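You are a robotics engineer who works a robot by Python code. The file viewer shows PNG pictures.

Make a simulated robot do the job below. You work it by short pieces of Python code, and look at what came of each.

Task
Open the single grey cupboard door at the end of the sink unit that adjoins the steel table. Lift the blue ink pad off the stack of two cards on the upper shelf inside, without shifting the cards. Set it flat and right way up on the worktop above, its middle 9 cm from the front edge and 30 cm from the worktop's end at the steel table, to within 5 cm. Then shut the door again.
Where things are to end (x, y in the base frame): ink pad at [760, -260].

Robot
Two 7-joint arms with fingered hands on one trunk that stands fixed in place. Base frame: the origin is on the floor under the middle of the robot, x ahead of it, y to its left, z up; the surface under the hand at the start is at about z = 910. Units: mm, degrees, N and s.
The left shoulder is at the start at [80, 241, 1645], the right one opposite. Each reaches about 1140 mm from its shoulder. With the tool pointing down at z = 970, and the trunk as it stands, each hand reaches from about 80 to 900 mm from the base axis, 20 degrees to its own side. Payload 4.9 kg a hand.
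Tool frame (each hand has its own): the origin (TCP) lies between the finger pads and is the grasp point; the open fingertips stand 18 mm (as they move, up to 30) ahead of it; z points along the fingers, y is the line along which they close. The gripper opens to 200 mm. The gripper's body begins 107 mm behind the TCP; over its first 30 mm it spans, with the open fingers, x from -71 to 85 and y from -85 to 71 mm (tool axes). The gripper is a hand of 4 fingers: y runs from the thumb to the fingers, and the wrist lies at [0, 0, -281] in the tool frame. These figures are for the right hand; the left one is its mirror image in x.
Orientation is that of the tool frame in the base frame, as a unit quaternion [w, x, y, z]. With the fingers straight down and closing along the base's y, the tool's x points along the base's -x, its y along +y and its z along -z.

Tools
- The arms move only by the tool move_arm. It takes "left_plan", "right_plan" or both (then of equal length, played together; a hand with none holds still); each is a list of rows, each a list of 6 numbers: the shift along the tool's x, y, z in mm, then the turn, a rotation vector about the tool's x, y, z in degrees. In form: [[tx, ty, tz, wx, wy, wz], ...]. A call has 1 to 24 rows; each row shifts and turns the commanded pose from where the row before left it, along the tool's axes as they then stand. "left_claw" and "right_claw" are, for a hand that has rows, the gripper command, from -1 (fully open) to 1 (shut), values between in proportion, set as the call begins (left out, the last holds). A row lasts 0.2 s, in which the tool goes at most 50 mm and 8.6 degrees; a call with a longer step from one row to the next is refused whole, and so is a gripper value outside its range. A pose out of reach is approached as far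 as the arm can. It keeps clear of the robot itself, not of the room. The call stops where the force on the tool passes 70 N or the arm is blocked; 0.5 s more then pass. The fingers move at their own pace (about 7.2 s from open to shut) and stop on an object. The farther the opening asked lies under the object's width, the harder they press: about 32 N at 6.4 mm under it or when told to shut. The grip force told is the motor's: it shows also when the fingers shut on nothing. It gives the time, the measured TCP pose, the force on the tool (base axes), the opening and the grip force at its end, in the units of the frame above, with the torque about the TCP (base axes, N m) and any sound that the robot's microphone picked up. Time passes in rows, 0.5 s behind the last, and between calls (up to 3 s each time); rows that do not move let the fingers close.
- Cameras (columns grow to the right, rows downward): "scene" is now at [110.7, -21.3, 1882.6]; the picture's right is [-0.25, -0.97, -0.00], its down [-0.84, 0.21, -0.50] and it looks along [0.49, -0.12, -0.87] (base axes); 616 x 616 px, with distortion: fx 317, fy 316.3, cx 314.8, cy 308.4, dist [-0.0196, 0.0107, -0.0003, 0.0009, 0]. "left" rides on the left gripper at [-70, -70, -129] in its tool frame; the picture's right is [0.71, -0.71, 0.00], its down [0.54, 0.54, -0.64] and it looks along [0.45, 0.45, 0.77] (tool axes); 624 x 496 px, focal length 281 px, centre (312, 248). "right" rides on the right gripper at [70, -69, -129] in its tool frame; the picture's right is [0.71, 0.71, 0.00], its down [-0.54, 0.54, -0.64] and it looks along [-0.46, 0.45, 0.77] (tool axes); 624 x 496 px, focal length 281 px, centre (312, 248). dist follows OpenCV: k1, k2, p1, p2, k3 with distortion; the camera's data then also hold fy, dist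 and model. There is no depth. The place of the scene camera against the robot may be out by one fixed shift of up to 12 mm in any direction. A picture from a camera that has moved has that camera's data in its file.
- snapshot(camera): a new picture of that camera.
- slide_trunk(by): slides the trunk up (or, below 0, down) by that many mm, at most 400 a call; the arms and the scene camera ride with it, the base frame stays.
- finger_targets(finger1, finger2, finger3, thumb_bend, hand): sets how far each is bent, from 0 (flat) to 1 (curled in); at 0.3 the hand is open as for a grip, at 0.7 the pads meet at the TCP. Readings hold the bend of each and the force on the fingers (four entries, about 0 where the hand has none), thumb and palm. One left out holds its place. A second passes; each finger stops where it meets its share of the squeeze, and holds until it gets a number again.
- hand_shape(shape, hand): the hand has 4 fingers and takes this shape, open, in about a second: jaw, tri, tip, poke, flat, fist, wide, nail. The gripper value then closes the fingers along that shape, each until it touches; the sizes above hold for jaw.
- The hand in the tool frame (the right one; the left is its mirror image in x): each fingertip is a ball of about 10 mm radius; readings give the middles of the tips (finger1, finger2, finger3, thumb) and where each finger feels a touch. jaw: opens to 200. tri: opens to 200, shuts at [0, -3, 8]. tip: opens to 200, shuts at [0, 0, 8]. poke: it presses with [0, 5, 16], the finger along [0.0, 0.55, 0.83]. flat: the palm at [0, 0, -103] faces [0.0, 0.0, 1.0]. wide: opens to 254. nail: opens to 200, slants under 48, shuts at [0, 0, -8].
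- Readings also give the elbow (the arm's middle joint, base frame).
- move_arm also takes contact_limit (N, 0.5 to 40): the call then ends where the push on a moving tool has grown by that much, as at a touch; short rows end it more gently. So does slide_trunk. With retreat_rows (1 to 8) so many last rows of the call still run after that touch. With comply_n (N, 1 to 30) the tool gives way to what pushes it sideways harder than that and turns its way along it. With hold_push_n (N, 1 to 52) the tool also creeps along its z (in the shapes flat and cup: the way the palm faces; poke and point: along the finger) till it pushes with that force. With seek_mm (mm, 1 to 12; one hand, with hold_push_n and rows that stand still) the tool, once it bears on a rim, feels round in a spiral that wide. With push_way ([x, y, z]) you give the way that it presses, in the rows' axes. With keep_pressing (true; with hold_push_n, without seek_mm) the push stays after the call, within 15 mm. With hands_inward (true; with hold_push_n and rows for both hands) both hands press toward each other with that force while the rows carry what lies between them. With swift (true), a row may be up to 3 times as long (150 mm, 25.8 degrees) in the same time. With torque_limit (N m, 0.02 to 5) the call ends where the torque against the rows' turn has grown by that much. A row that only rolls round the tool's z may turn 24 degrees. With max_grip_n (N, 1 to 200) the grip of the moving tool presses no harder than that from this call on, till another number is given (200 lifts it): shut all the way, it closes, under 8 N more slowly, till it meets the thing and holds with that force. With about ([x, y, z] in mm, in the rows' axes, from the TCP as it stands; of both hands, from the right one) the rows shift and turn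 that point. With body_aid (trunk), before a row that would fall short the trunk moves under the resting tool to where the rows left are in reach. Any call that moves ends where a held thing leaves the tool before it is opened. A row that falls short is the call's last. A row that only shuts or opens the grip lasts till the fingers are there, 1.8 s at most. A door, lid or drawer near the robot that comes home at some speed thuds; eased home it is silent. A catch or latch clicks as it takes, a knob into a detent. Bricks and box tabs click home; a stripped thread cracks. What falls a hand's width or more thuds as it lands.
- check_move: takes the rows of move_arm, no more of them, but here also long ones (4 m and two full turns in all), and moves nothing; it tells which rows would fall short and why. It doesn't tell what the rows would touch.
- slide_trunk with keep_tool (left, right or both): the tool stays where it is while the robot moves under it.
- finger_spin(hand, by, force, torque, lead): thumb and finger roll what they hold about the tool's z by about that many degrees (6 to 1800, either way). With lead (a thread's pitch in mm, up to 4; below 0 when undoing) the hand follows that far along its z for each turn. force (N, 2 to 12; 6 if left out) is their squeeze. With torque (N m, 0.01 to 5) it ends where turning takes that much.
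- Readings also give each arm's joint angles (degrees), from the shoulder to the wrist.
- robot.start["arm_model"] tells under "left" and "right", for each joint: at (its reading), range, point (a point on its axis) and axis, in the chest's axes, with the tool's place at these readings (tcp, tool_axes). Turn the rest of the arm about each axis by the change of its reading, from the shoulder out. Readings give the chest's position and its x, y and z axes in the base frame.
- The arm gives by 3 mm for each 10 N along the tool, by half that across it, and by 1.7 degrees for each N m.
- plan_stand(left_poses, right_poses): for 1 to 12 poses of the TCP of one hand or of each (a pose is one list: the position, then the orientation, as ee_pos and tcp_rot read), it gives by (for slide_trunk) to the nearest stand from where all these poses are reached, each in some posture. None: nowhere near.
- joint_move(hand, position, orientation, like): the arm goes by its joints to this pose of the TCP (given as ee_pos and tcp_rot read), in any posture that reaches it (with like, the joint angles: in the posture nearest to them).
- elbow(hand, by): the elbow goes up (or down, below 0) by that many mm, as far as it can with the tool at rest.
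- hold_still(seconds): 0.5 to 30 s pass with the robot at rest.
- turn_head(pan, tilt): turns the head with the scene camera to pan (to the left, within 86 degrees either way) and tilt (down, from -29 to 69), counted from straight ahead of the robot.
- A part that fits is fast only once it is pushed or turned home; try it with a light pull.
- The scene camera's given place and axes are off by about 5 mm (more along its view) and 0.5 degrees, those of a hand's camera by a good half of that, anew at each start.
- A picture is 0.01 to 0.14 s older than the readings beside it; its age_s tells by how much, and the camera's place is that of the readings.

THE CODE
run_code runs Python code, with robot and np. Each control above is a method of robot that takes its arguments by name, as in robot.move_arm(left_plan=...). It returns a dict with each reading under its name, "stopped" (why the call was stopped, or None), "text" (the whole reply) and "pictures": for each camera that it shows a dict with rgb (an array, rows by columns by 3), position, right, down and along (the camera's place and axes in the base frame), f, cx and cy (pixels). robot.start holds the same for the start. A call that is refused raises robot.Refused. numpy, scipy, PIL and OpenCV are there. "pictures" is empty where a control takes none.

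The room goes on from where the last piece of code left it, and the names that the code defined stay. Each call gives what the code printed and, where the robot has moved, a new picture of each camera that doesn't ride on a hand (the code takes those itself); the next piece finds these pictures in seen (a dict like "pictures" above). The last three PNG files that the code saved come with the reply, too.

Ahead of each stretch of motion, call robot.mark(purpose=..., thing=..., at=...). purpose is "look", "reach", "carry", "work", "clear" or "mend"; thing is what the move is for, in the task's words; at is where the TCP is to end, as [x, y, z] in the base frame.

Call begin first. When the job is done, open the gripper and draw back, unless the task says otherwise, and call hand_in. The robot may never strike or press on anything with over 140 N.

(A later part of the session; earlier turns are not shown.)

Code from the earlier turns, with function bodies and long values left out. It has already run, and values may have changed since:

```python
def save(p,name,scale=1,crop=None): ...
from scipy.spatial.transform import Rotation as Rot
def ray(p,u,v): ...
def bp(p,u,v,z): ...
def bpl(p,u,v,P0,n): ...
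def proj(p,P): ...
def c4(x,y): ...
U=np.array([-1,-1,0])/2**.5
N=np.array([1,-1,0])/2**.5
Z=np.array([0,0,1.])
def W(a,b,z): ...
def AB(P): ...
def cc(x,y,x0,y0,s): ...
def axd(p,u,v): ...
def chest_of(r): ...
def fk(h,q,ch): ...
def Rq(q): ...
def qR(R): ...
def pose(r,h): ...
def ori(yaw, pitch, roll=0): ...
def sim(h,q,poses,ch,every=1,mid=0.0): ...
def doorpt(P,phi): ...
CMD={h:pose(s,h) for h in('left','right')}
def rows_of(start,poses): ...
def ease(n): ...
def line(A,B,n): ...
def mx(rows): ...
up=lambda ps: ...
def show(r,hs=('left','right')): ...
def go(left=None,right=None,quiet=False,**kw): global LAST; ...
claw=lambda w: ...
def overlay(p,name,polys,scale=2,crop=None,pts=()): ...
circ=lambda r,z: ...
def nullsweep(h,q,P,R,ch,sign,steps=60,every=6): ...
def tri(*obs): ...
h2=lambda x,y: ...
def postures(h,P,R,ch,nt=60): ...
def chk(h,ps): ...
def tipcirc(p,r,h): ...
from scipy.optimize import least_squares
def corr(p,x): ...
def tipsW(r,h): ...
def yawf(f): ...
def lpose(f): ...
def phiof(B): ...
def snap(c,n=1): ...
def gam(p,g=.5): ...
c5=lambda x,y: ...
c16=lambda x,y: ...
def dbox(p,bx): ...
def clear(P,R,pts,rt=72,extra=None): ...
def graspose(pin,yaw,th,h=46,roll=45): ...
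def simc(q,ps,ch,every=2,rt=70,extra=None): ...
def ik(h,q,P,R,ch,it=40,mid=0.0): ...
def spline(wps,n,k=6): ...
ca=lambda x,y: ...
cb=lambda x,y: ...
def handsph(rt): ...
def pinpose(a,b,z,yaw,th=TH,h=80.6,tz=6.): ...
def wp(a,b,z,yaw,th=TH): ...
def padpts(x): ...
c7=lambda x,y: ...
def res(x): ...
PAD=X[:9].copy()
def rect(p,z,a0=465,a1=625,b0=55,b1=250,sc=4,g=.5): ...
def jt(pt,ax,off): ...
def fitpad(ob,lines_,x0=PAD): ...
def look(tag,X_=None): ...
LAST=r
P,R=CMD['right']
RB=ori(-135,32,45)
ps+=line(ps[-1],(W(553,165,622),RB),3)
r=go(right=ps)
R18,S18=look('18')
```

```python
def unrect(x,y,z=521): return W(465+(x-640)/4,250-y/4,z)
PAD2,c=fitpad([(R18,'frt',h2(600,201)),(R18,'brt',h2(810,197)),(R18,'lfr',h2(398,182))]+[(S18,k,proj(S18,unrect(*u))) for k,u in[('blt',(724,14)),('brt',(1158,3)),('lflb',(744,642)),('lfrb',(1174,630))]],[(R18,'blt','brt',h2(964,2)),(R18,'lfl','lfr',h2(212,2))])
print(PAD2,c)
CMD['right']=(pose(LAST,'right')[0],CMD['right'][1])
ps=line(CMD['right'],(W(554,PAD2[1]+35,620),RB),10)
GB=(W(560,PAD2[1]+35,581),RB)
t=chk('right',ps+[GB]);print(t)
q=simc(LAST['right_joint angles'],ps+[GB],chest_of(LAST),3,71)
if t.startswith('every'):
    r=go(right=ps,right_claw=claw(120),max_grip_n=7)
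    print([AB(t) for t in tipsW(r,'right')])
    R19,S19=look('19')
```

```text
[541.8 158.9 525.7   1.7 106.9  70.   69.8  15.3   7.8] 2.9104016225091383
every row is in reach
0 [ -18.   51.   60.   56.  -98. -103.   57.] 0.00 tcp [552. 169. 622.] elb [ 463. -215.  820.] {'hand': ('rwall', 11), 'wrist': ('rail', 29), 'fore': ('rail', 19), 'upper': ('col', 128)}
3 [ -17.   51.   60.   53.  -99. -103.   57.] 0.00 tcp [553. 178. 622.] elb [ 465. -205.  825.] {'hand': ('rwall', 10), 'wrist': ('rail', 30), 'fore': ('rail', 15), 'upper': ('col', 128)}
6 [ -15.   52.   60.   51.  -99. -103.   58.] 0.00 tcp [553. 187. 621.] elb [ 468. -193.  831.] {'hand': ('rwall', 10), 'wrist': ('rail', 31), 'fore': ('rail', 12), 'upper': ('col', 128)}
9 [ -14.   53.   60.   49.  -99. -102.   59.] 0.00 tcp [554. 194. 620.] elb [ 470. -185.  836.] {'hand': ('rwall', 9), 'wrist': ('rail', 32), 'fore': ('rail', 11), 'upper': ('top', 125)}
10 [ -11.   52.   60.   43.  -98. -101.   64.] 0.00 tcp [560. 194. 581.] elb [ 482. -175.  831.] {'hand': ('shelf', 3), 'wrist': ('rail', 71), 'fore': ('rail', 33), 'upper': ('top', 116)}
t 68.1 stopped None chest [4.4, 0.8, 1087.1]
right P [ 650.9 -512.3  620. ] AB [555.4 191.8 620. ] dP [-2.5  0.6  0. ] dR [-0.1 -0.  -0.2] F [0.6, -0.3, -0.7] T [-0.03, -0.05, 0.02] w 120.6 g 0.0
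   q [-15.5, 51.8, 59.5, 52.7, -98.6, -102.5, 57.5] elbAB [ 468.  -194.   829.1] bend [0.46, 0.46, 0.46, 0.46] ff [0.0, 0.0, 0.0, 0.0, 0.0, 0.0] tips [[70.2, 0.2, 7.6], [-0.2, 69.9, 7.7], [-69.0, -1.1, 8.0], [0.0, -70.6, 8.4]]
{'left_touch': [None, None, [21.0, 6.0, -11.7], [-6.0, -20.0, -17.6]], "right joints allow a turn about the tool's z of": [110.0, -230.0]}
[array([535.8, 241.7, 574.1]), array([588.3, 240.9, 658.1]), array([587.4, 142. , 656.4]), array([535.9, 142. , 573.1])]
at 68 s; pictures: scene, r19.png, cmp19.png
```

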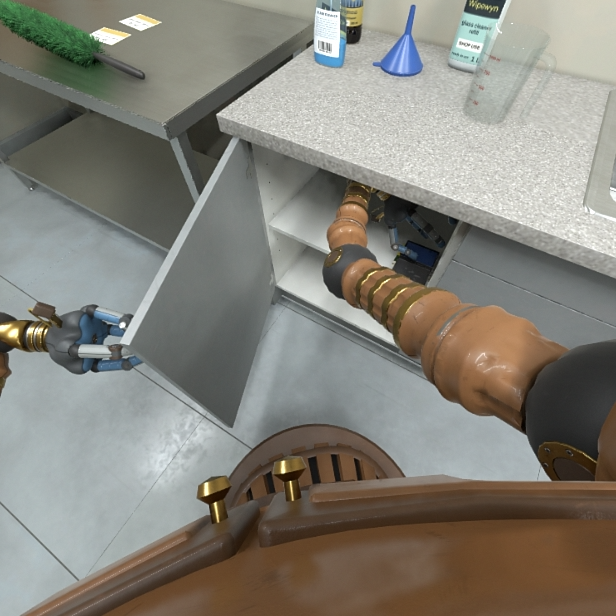

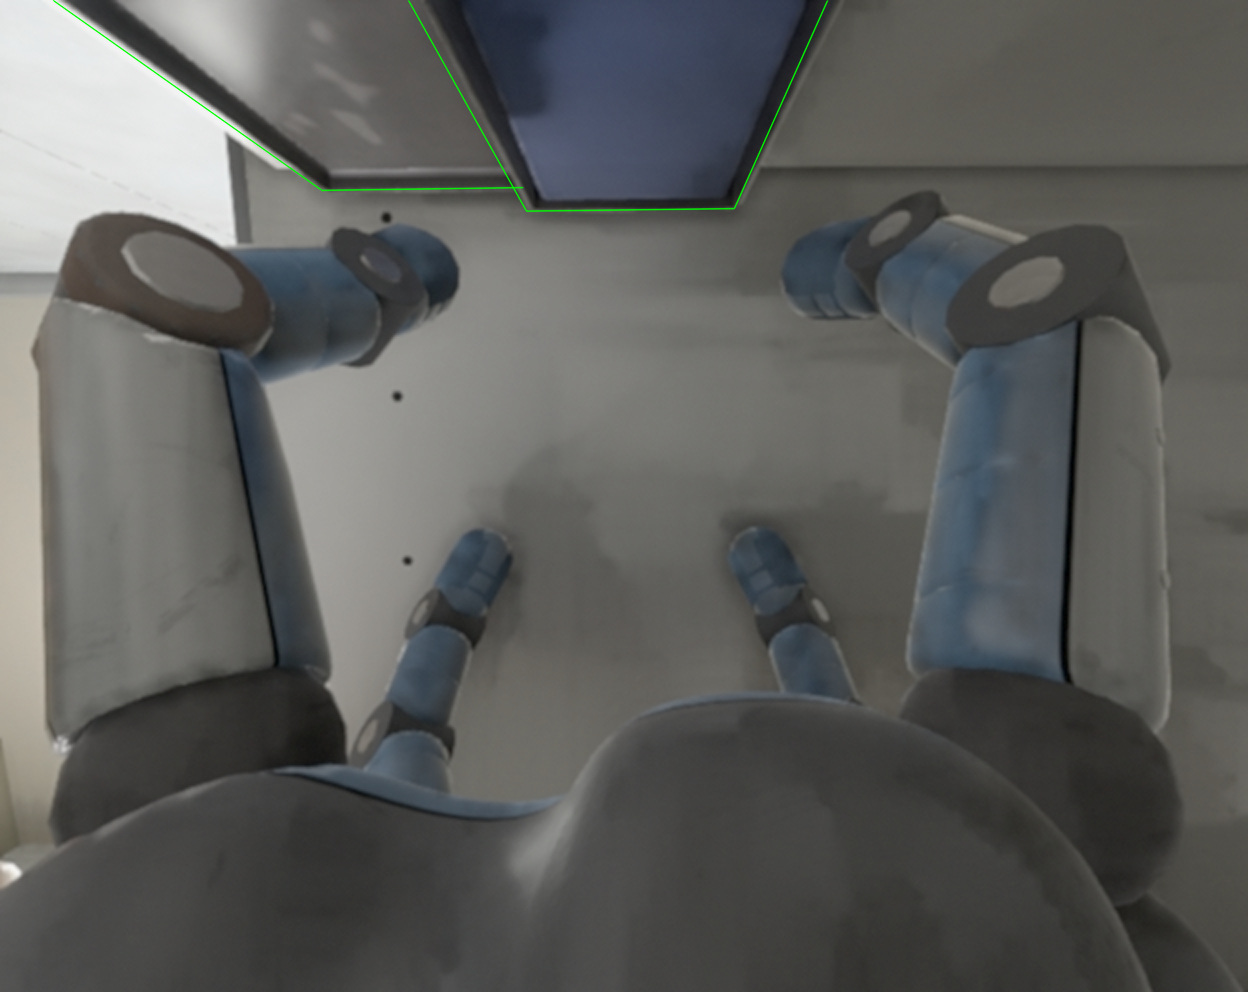

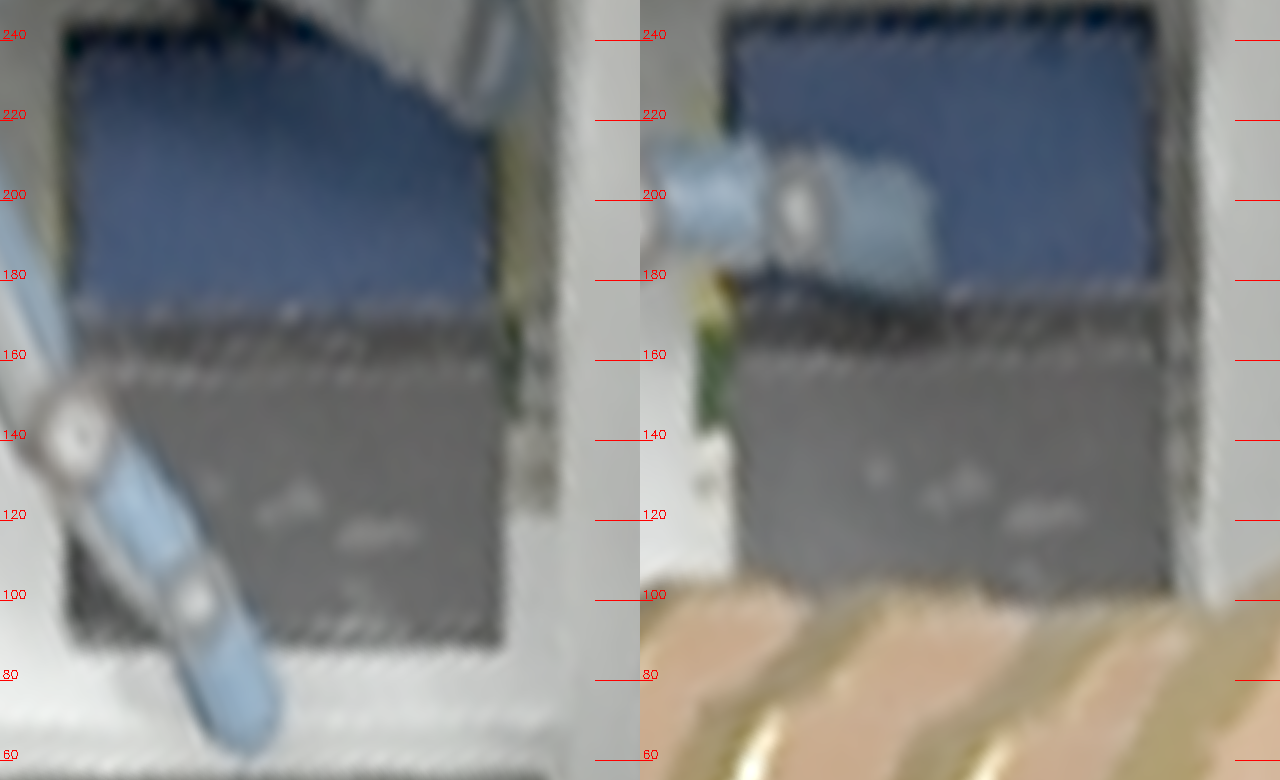

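```python
CMD['right']=(pose(LAST,'right')[0],CMD['right'][1])
RB=Rot.from_rotvec(-np.radians(2.2)*U).as_matrix()@ori(-133.3,32,45)
thv=np.array([0,-67.5,8]);f1v=np.array([67.5,0,8])
def Pfor(zth,R=RB,b=194.3,a=540.5): 
    P=W(a,b,0)-R@(thv+f1v)/2;P[2]=zth-(R@thv)[2];return P
print(AB(Pfor(540)+RB@thv),AB(Pfor(540)+RB@f1v),AB(Pfor(540)+RB@[70,-69,-129]))
ps=line(CMD['right'],(Pfor(548),RB),5)
r=go(right=ps,right_claw=claw(115))
tp=[AB(t) for t in tipsW(r,'right')];print(tp)
CMD['right']=(pose(LAST,'right')[0],CMD['right'][1])
if not r['stopped']:
    r=go(right=[(Pfor(z),RB) for z in[546,544,542,541,540,539,538,537,536,535,534,533]],contact_limit=1.5)
    print([AB(t) for t in tipsW(r,'right')])
R20,S20=look('20')
```

```text
[541.9 146.6 540. ] [539.1 242.  536.3] [397.6 191.9 568. ]
t 69.4 stopped None chest [4.5, 0.7, 1087.1]
right P [ 651.4 -517.6  591.6] AB [558.8 195.9 591.6] dP [-0.3  0.7  0.8] dR [-0.2 -0.1 -0.2] F [0.3, 0.8, -0.6] T [0.01, -0.01, -0.01] w 114.8 g 0.1
   q [-13.2, 51.3, 59.2, 47.6, -97.7, -101.1, 58.8] elbAB [ 478.9 -182.2  823.8] bend [0.47, 0.47, 0.47, 0.47] ff [0.0, 0.0, 0.0, 0.0, 0.0, 0.0] tips [[67.5, 0.4, 8.7], [-0.6, 66.8, 8.5], [-67.2, -0.2, 7.9], [0.0, -66.6, 8.0]]
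{'left_touch': [None, None, [21.6, 5.5, -12.4], [-5.6, -20.1, -17.4]], "right joints allow a turn about the tool's z of": [110.0, -230.0]}
[array([539.8, 241.8, 545.1]), array([589.9, 244.7, 625.9]), array([591.8, 150.3, 629.2]), array([541.9, 146.8, 549.1])]
t 71.8 stopped stopped in row 9 (right hand): the force on the tool changed by as much as was asked; the commanded pose now lies on the row's line, as far along as the tool got chest [4.3, 0.9, 1087.2]
right P [ 653.2 -519.   580.5] AB [558.5 198.1 580.5] dP [ 1.5 -0.7  4.7] dR [-0.1 -0.2 -0.2] F [0.3, 0.4, 3.7] T [0.08, 0.05, 0.02] w 113.5 g 0.0
   q [-12.2, 51.3, 59.1, 45.6, -97.2, -100.7, 60.2] elbAB [ 482.9 -176.4  824.3] bend [0.47, 0.47, 0.47, 0.48] ff [0.0, 0.1, 0.1, 0.1, 2.5, 0.0] tips [[67.5, 0.4, 8.7], [-0.6, 66.8, 8.5], [-67.2, -0.2, 7.9], [0.2, -65.2, 8.6]]
{'left_touch': [None, None, [20.8, 6.2, -11.4], [-6.1, -20.5, -18.4]], 'right_touch': [None, None, None, [5.9, -71.5, 18.7]], "right joints allow a turn about the tool's z of": [110.0, -230.0], 'stopped in row 9 (right hand)': "the force on the tool changed by as much as was asked; the commanded pose now lies on the row's line, as far along as the tool got"}
[array([539.3, 244.1, 534.1]), array([589.7, 247. , 614.7]), array([591.6, 152.6, 618. ]), array([542.4, 150.3, 538.4])]
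at 72 s; pictures: scene, r20.png, cmp20.png
```

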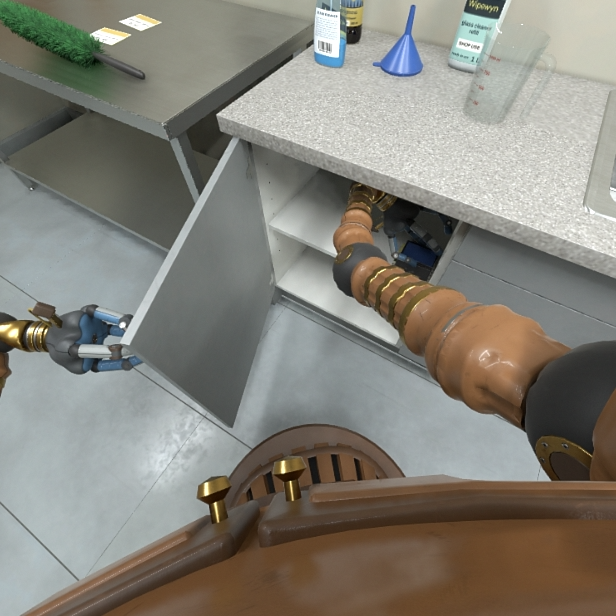

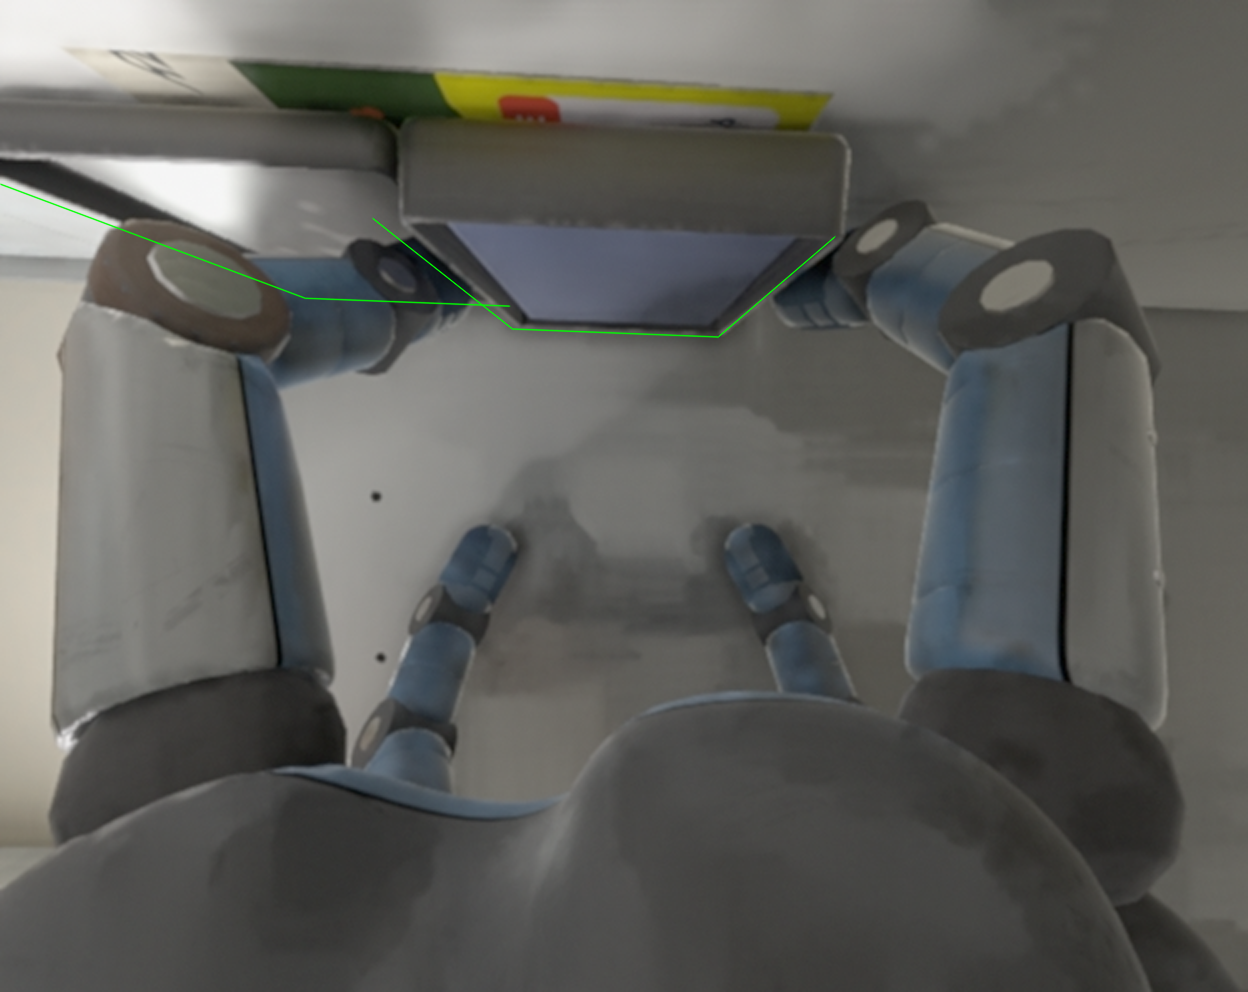

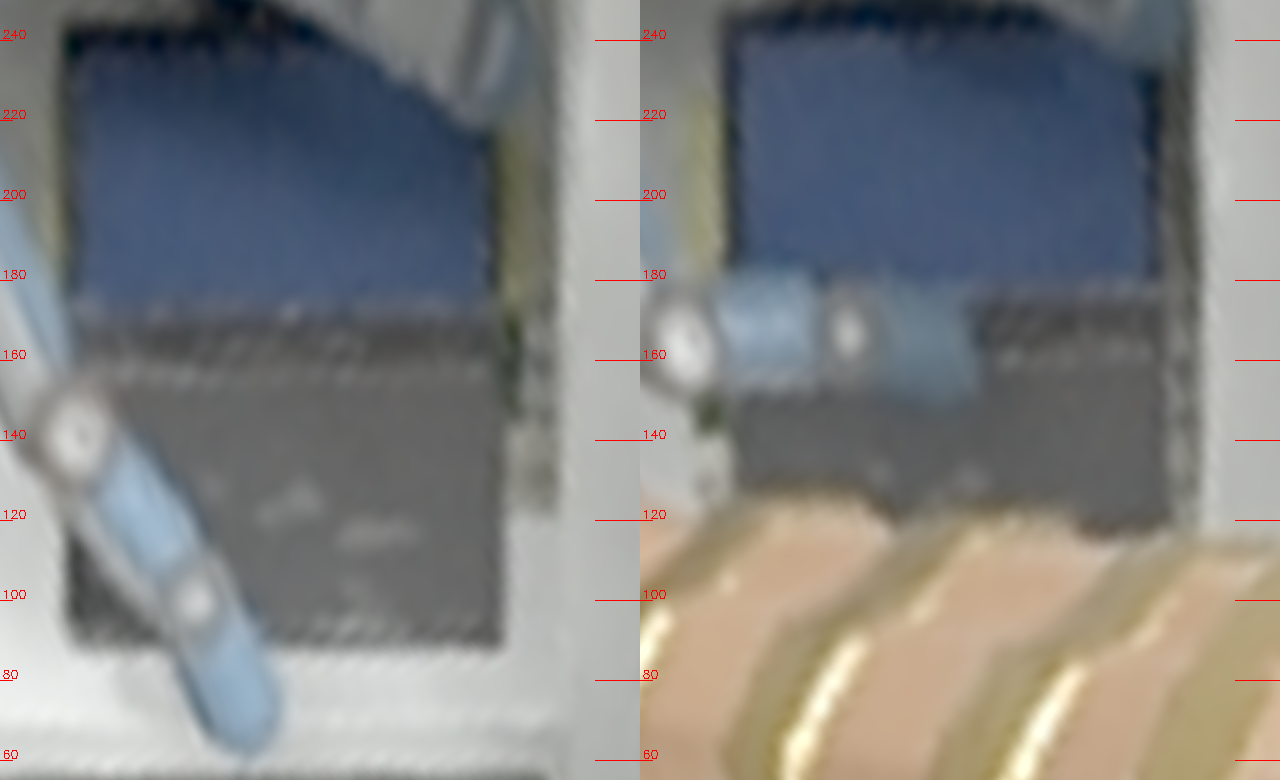

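```python
CMD['right']=(pose(LAST,'right')[0],CMD['right'][1]);P,R=CMD['right']
d=-2.0*N-0.8*U-0.3*Z
ps=[(P+d*.5,R),(P+d,R)]+[(P+d,R)]*2
r=go(right=ps,right_claw=claw(92),max_grip_n=7)
print([AB(t) for t in tipsW(r,'right')])
R21,S21=look('21')
```

```text
t 73.0 stopped None chest [4.5, 0.7, 1087.1]
right P [ 651.6 -518.3  579.6] AB [559.1 196.5 579.6] dP [-0.8 -1.3 -0.6] dR [-0.2 -0.3 -0.2] F [0.3, -0.1, 0.0] T [0.0, 0.03, 0.02] w 94.9 g 6.6
   q [-12.7, 51.0, 59.0, 46.3, -97.1, -100.7, 60.1] elbAB [ 479.9 -177.1  820.6] bend [0.5, 0.55, 0.54, 0.5] ff [8.2, 0.1, 0.1, 0.0, 7.7, 0.1] tips [[58.3, 4.3, 8.6], [-0.1, 48.9, 7.2], [-48.9, 0.7, 5.5], [0.3, -58.6, 7.9]]
{'left_mean force': [-1.44, 0.81, -0.01], 'left_touch': [None, None, [20.5, 6.5, -11.9], [-5.7, -19.7, -17.6]], 'right_mean force': [-0.04, 0.05, 0.13], 'right_touch': [[55.1, -0.6, 7.3], None, None, [6.2, -54.5, 9.2]], "right joints allow a turn about the tool's z of": [110.0, -230.0]}
[array([545. , 239.2, 541.3]), array([582.7, 232.4, 604. ]), array([583.2, 163.9, 607.5]), array([544.8, 153.7, 541.5])]
at 73 s; pictures: scene, r21.png, cmp21.png
```

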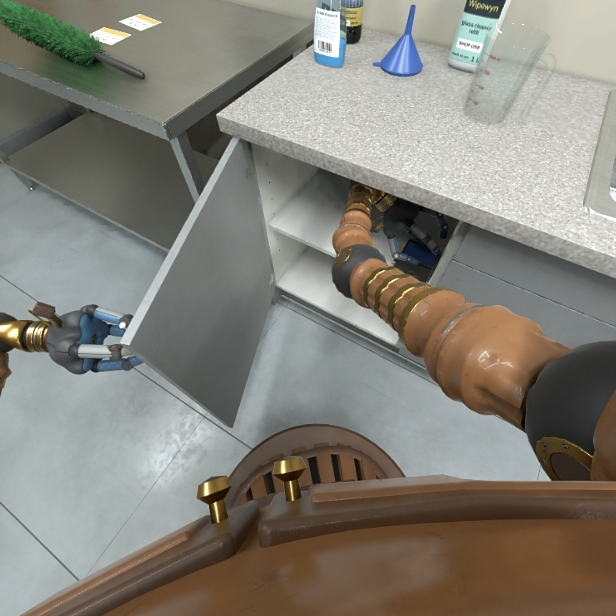

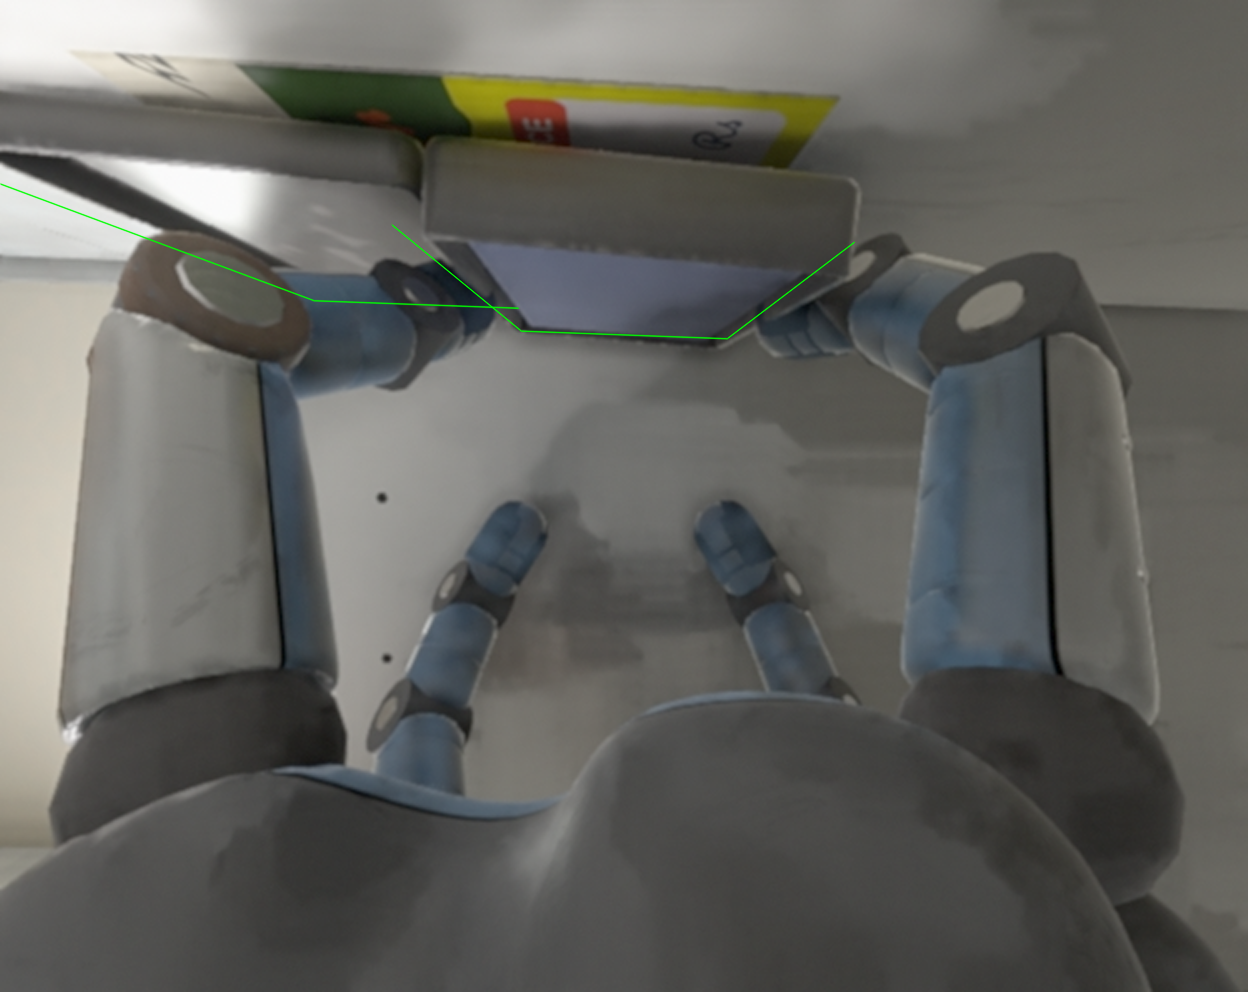

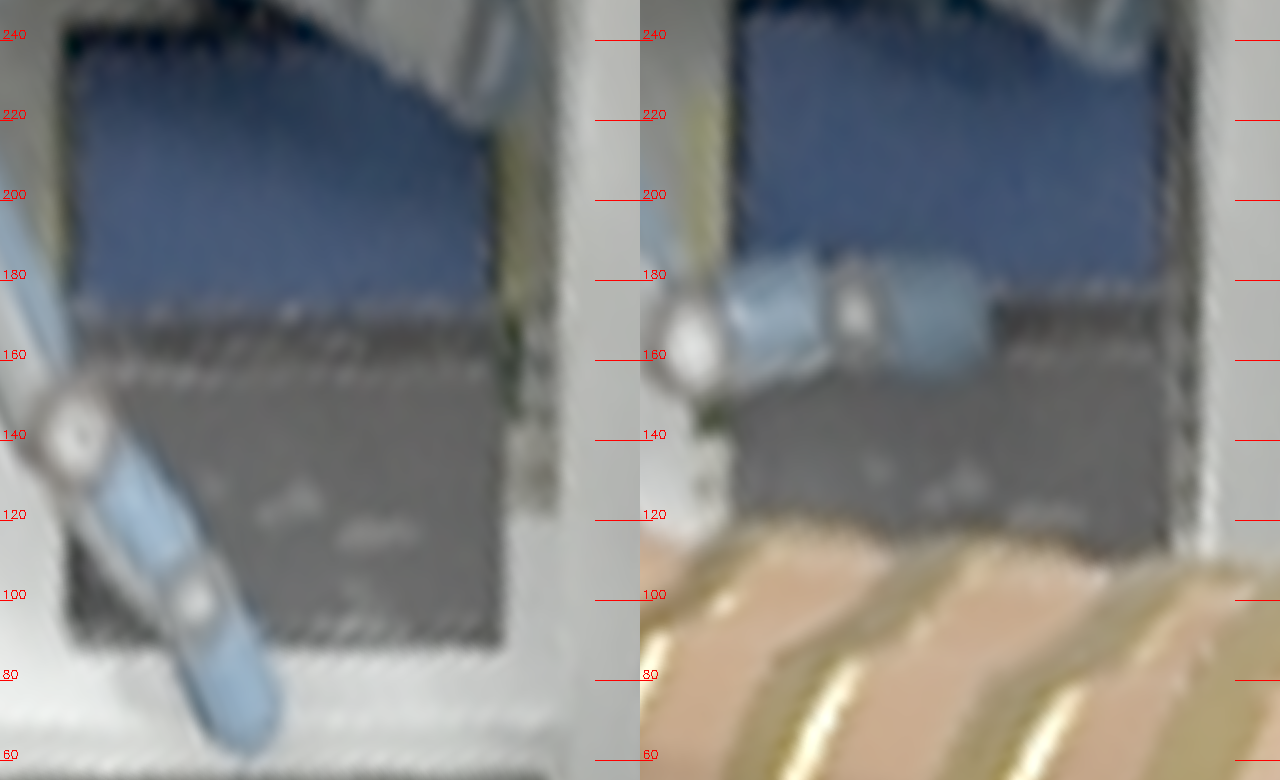

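```python
robot.mark(purpose='carry',thing='blue ink pad',at=[float(x) for x in W(290,105,965)])
P,R=CMD['right']
ps=[(P+4*Z,R),(P+11*Z,R),(P+18*Z-1*U,R),(P+22*Z-3*U-2*N,R)]
r=go(right=ps)
print([AB(t) for t in tipsW(r,'right')])
R22=snap('right',2);rR22=r;save(gam(R22,.7),'r22.png',2)
S22=snap('scene',3);save(gam(S22,.6),'s22.png',7,(330,180,480,330))
```

```text
t 74.1 stopped None chest [4.4, 0.8, 1087.1]
right P [ 652.1 -513.5  600.8] AB [555.4 193.5 600.8] dP [-1.  -0.  -1.4] dR [-0.3 -0.3  0.1] F [0.1, 0.6, -1.1] T [-0.03, -0.02, -0.01] w 95.0 g 7.2
   q [-14.3, 51.0, 58.5, 50.1, -97.1, -101.9, 57.2] elbAB [ 474.7 -189.7  821.4] bend [0.5, 0.55, 0.55, 0.5] ff [8.9, 0.0, 0.0, 0.1, 8.1, 0.0] tips [[58.3, 4.3, 8.6], [-0.1, 48.9, 7.2], [-48.9, 0.7, 5.5], [0.3, -58.6, 7.9]]
{'left_touch': [None, None, [21.1, 6.1, -11.7], [-6.1, -21.5, -17.4]], 'right_touch': [[54.2, -2.3, 8.2], None, None, [5.9, -56.4, 8.5]], "right joints allow a turn about the tool's z of": [110.0, -230.0]}
[array([541. , 236.1, 562.5]), array([578.8, 229.5, 625.2]), array([579.7, 161. , 628.6]), array([541.2, 150.6, 562.6])]
at 74 s; pictures: scene, r22.png, s22.png
```

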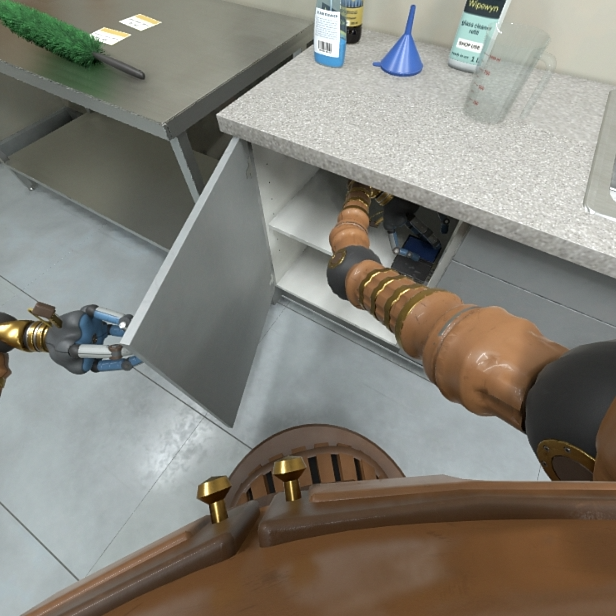

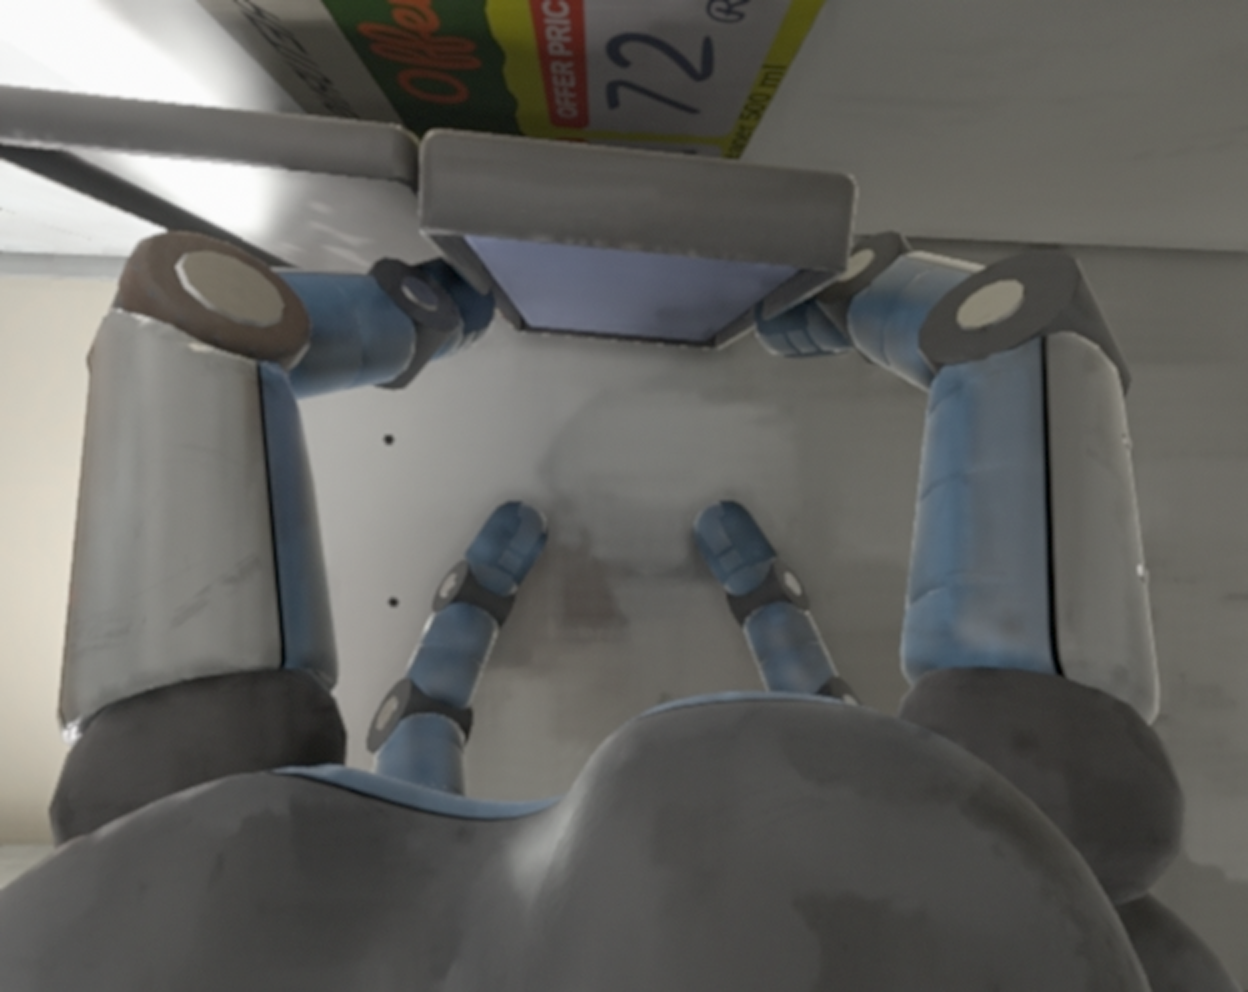

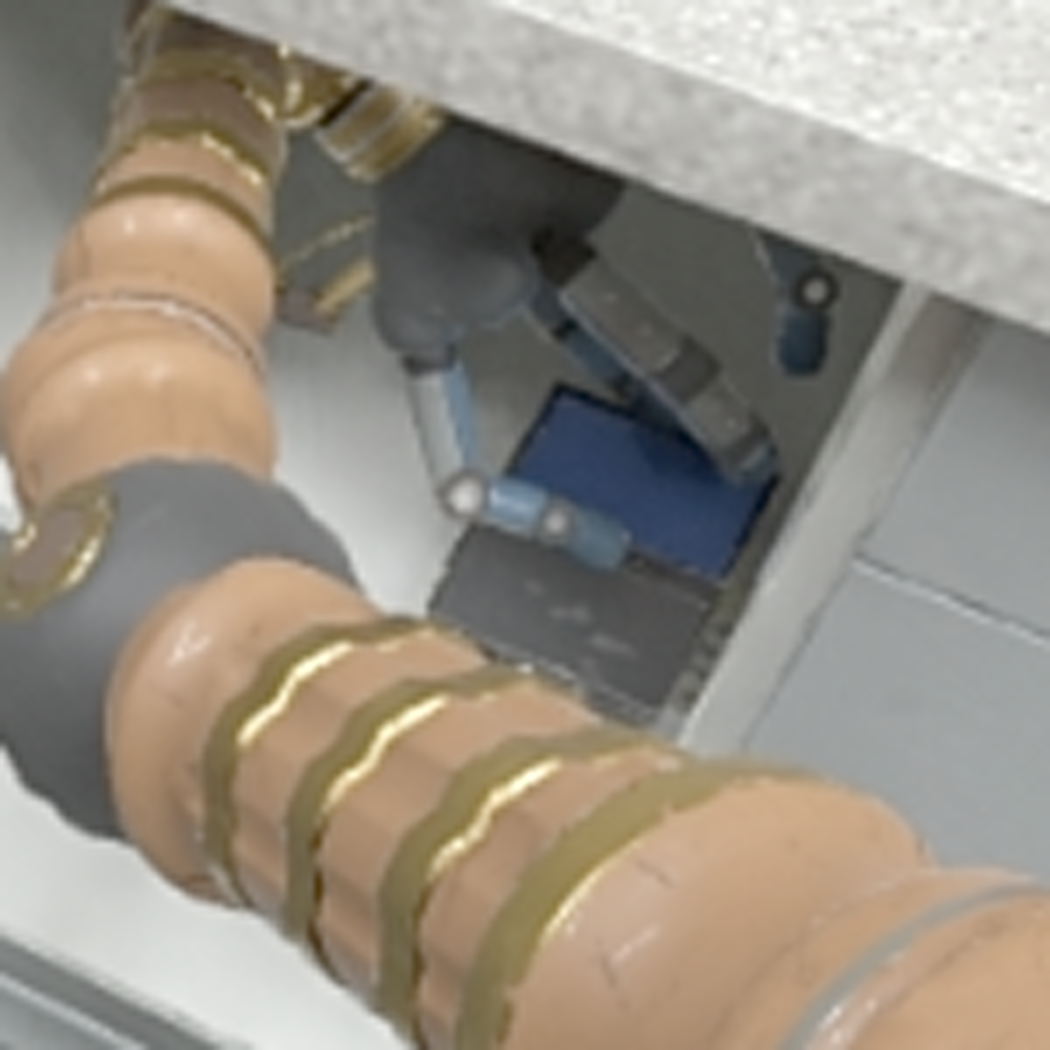

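```python
LOC={k:np.array([*(AB(v)[:2]),v[2]]) for k,v in padpts(np.r_[0,0,0,0,PAD[4:]]).items()}
MAB=np.array([U,N,Z]).T
def fit6(ob,x0,R0_=MAB):
    def res(x):
        R=Rot.from_rotvec(np.radians(x[3:])).as_matrix()@R0_
        return np.concatenate([(proj(p,x[:3]+R@LOC[k])-np.array(u))*w for p,k,u,w in ob])
    so=least_squares(res,np.r_[x0,0,0,0]);return so.x[:3],Rot.from_rotvec(np.radians(so.x[3:])).as_matrix()@R0_,so.cost
# reference: pad flat on the cards
p0,Rp0,c=fit6([(R20,k,h2(*u),1) for k,u in dict(flb=(397,114),flt=(401,222),blb=(853,133),blt=(845,240),frt=(513,329),brt=(721,336)).items()],W(542,159,524))
print('flat',AB(p0),np.degrees(Rot.from_matrix(MAB.T@Rp0).as_rotvec()),c)
pp,Rp,c=fit6([(R22,k,h2(*u),1) for k,u in dict(flb=(419,127),flt=(417,232),blb=(859,173),blt=(848,275),frt=(519,333),brt=(720,349)).items()],W(542,159,548))
print('held',AB(pp),np.degrees(Rot.from_matrix(MAB.T@Rp).as_rotvec()),c)
Pm,Rm=pose(rR22,'right');pin_t=Rm.T@(pp-Pm);Rin_t=Rm.T@Rp
EX=np.array([pin_t+Rin_t@v for v in LOC.values()]+[pin_t+Rin_t@np.array([53,70,0])])
CMD['right']=(Pm,CMD['right'][1])
def ypr(R):
    e=Rot.from_matrix(R).as_euler('ZYZ',degrees=True);return (e[0],e[1]-90,e[2])
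y0,p0_,r0_=ypr(CMD['right'][1]);print(y0,p0_,r0_)
wC=[tuple(AB(Pm))+(y0,p0_,r0_),(490,120,606,-105,33,46),(440,-20,615,-65,33,46),(410,-110,700,-48,33,46),(370,-125,860,-45,33,46),(335,-90,995,-45,33,46),(295,40,1015,-45,33,46),(283,104,990,-45,33,46)]
pC=spline(wC,24);print(mx(rows_of(CMD['right'],pC)),chk('right',pC))
q=simc(LAST['right_joint angles'],pC,chest_of(LAST),1,[59,49,49,59],EX)
```

```text
flat [544.1 160.9 525.3] [-0.5 -0.1  0.5] 2.897818596261712
held [541.7 159.2 547.4] [ 2.7 -0.   0.1] 1.5927923330025018
-134.67573781618225 32.03886859772258 42.405599975875504
(np.float64(53.155429321409926), np.float64(7.737680540140801)) every row is in reach
0 [ -16.   50.   58.   50.  -97. -101.   56.] 0.00 tcp [548. 188. 601.] elb [ 472. -201.  820.] {'hand': ('rwall', 20), 'wrist': ('rail', 50), 'fore': ('rail', 29), 'upper': ('col', 128), 'pad': ('rwall', 14)}
1 [-21.  47.  58.  57. -95. -99.  52.] 0.00 tcp [535. 175. 602.] elb [ 467. -236.  801.] {'hand': ('shelf', 30), 'wrist': ('rail', 48), 'fore': ('rail', 39), 'upper': ('col', 128), 'pad': ('rwall', 19)}
2 [-29.  43.  59.  67. -93. -96.  46.] 0.00 tcp [516. 156. 604.] elb [ 469. -285.  775.] {'hand': ('shelf', 33), 'wrist': ('rail', 45), 'fore': ('rail', 47), 'upper': ('col', 128), 'pad': ('shelf', 22)}
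3 [-37.  38.  59.  75. -89. -94.  41.] 0.00 tcp [499. 135. 605.] elb [ 482. -329.  750.] {'hand': ('shelf', 34), 'wrist': ('rail', 45), 'fore': ('rail', 48), 'upper': ('col', 128), 'pad': ('shelf', 24)}
4 [-44.  34.  60.  82. -86. -92.  36.] 0.00 tcp [486. 112. 606.] elb [ 504. -367.  726.] {'hand': ('shelf', 35), 'wrist': ('top', 62), 'fore': ('top', 65), 'upper': ('col', 128), 'pad': ('shelf', 31)}
5 [-52.  28.  61.  90. -81. -91.  31.] 0.00 tcp [475.  89. 608.] elb [ 535. -397.  703.] {'hand': ('shelf', 37), 'wrist': ('top', 78), 'fore': ('top', 81), 'upper': ('col', 128), 'pad': ('shelf', 37)}
6 [-59.  22.  61.  96. -76. -92.  27.] 0.00 tcp [466.  64. 609.] elb [ 576. -419.  682.] {'hand': ('shelf', 39), 'wrist': ('top', 107), 'fore': ('top', 110), 'upper': ('col', 128), 'pad': ('shelf', 38)}
7 [-67.  16.  62. 103. -71. -93.  25.] 0.00 tcp [458.  37. 610.] elb [ 623. -427.  663.] {'hand': ('shelf', 43), 'wrist': ('top', 142), 'fore': ('top', 145), 'upper': ('col', 128), 'pad': ('shelf', 39)}
8 [-75.   9.  62. 108. -65. -96.  24.] 0.00 tcp [450.   9. 612.] elb [ 675. -419.  648.] {'hand': ('shelf', 63), 'wrist': ('door', 151), 'fore': ('col', 140), 'upper': ('col', 128), 'pad': ('shelf', 42)}
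9 [ -82.    1.   60.  113.  -59. -100.   24.] 0.00 tcp [440. -20. 615.] elb [ 723. -396.  641.] {'hand': ('shelf', 92), 'wrist': ('door', 153), 'fore': ('col', 150), 'upper': ('col', 128), 'pad': ('shelf', 57)}
10 [ -87.   -5.   57.  118.  -55. -104.   24.] 0.00 tcp [431. -52. 629.] elb [ 755. -372.  640.] {'hand': ('shelf', 131), 'wrist': ('door', 155), 'fore': ('door', 158), 'upper': ('col', 128), 'pad': ('shelf', 92)}
11 [ -89.   -7.   54.  124.  -54. -107.   22.] 0.00 tcp [423. -83. 655.] elb [ 768. -361.  641.] {'hand': ('top', 147), 'wrist': ('door', 157), 'fore': ('door', 160), 'upper': ('col', 128), 'pad': ('shelf', 134)}
12 [ -91.   -6.   53.  129.  -56. -108.   15.] 0.00 tcp [ 412. -108.  692.] elb [ 758. -370.  641.] {'hand': ('top', 139), 'wrist': ('door', 155), 'fore': ('door', 158), 'upper': ('col', 128), 'pad': ('rdoor', 159)}
13 [ -91.    2.   55.  132.  -62. -106.    4.] 0.00 tcp [ 399. -117.  741.] elb [ 716. -412.  642.] {'hand': ('top', 117), 'wrist': ('door', 149), 'fore': ('col', 136), 'upper': ('col', 128), 'pad': ('rwall', 172)}
14 [ -89.   12.   56.  134.  -68. -102.   -7.] 0.00 tcp [ 386. -122.  793.] elb [ 661. -463.  655.] {'hand': ('top', 97), 'wrist': ('door', 155), 'fore': ('col', 105), 'upper': ('col', 103), 'pad': ('top', 134)}
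15 [-85.  22.  54. 135. -74. -99. -16.] 0.00 tcp [ 374. -125.  844.] elb [ 601. -505.  682.] {'hand': ('top', 88), 'wrist': ('door', 173), 'fore': ('col', 99), 'upper': ('col', 95), 'pad': ('top', 101)}
16 [-81.  31.  50. 135. -79. -96. -24.] 0.00 tcp [ 362. -123.  896.] elb [ 544. -531.  718.] {'hand': ('top', 87), 'wrist': ('door', 201), 'fore': ('col', 118), 'upper': ('col', 99), 'pad': ('top', 82)}
17 [-77.  40.  46. 133. -82. -94. -30.] 0.00 tcp [ 351. -113.  947.] elb [ 490. -542.  760.] {'hand': ('top', 99), 'wrist': ('door', 238), 'fore': ('col', 151), 'upper': ('col', 106), 'pad': ('top', 72)}
18 [-72.  47.  43. 130. -84. -92. -35.] 0.00 tcp [337. -92. 993.] elb [ 444. -538.  805.] {'hand': ('top', 108), 'wrist': ('door', 275), 'fore': ('door', 131), 'upper': ('col', 114), 'pad': ('top', 62)}
19 [-66.  51.  44. 125. -82. -89. -36.] 0.00 tcp [ 317.  -46. 1008.] elb [ 414. -513.  830.] {'hand': ('top', 77), 'wrist': ('door', 287), 'fore': ('door', 105), 'upper': ('door', 103), 'pad': ('top', 40)}
20 [-61.  54.  45. 120. -78. -86. -37.] 0.00 tcp [ 303.    5. 1014.] elb [ 394. -482.  849.] {'hand': ('top', 58), 'wrist': ('door', 294), 'fore': ('door', 89), 'upper': ('door', 87), 'pad': ('top', 45)}
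21 [-55.  56.  46. 115. -75. -83. -37.] 0.00 tcp [ 291.   57. 1013.] elb [ 380. -449.  864.] {'hand': ('top', 56), 'wrist': ('top', 270), 'fore': ('door', 87), 'upper': ('door', 85), 'pad': ('top', 44)}
22 [-53.  56.  47. 112. -73. -81. -36.] 0.00 tcp [285.  89. 999.] elb [ 379. -430.  863.] {'hand': ('top', 42), 'wrist': ('top', 241), 'fore': ('door', 92), 'upper': ('door', 90), 'pad': ('top', 30)}
23 [-51.  56.  48. 110. -72. -79. -36.] 0.00 tcp [283. 104. 990.] elb [ 379. -421.  861.] {'hand': ('top', 34), 'wrist': ('top', 225), 'fore': ('door', 96), 'upper': ('door', 94), 'pad': ('top', 21)}
at 74 s; pictures: scene
```

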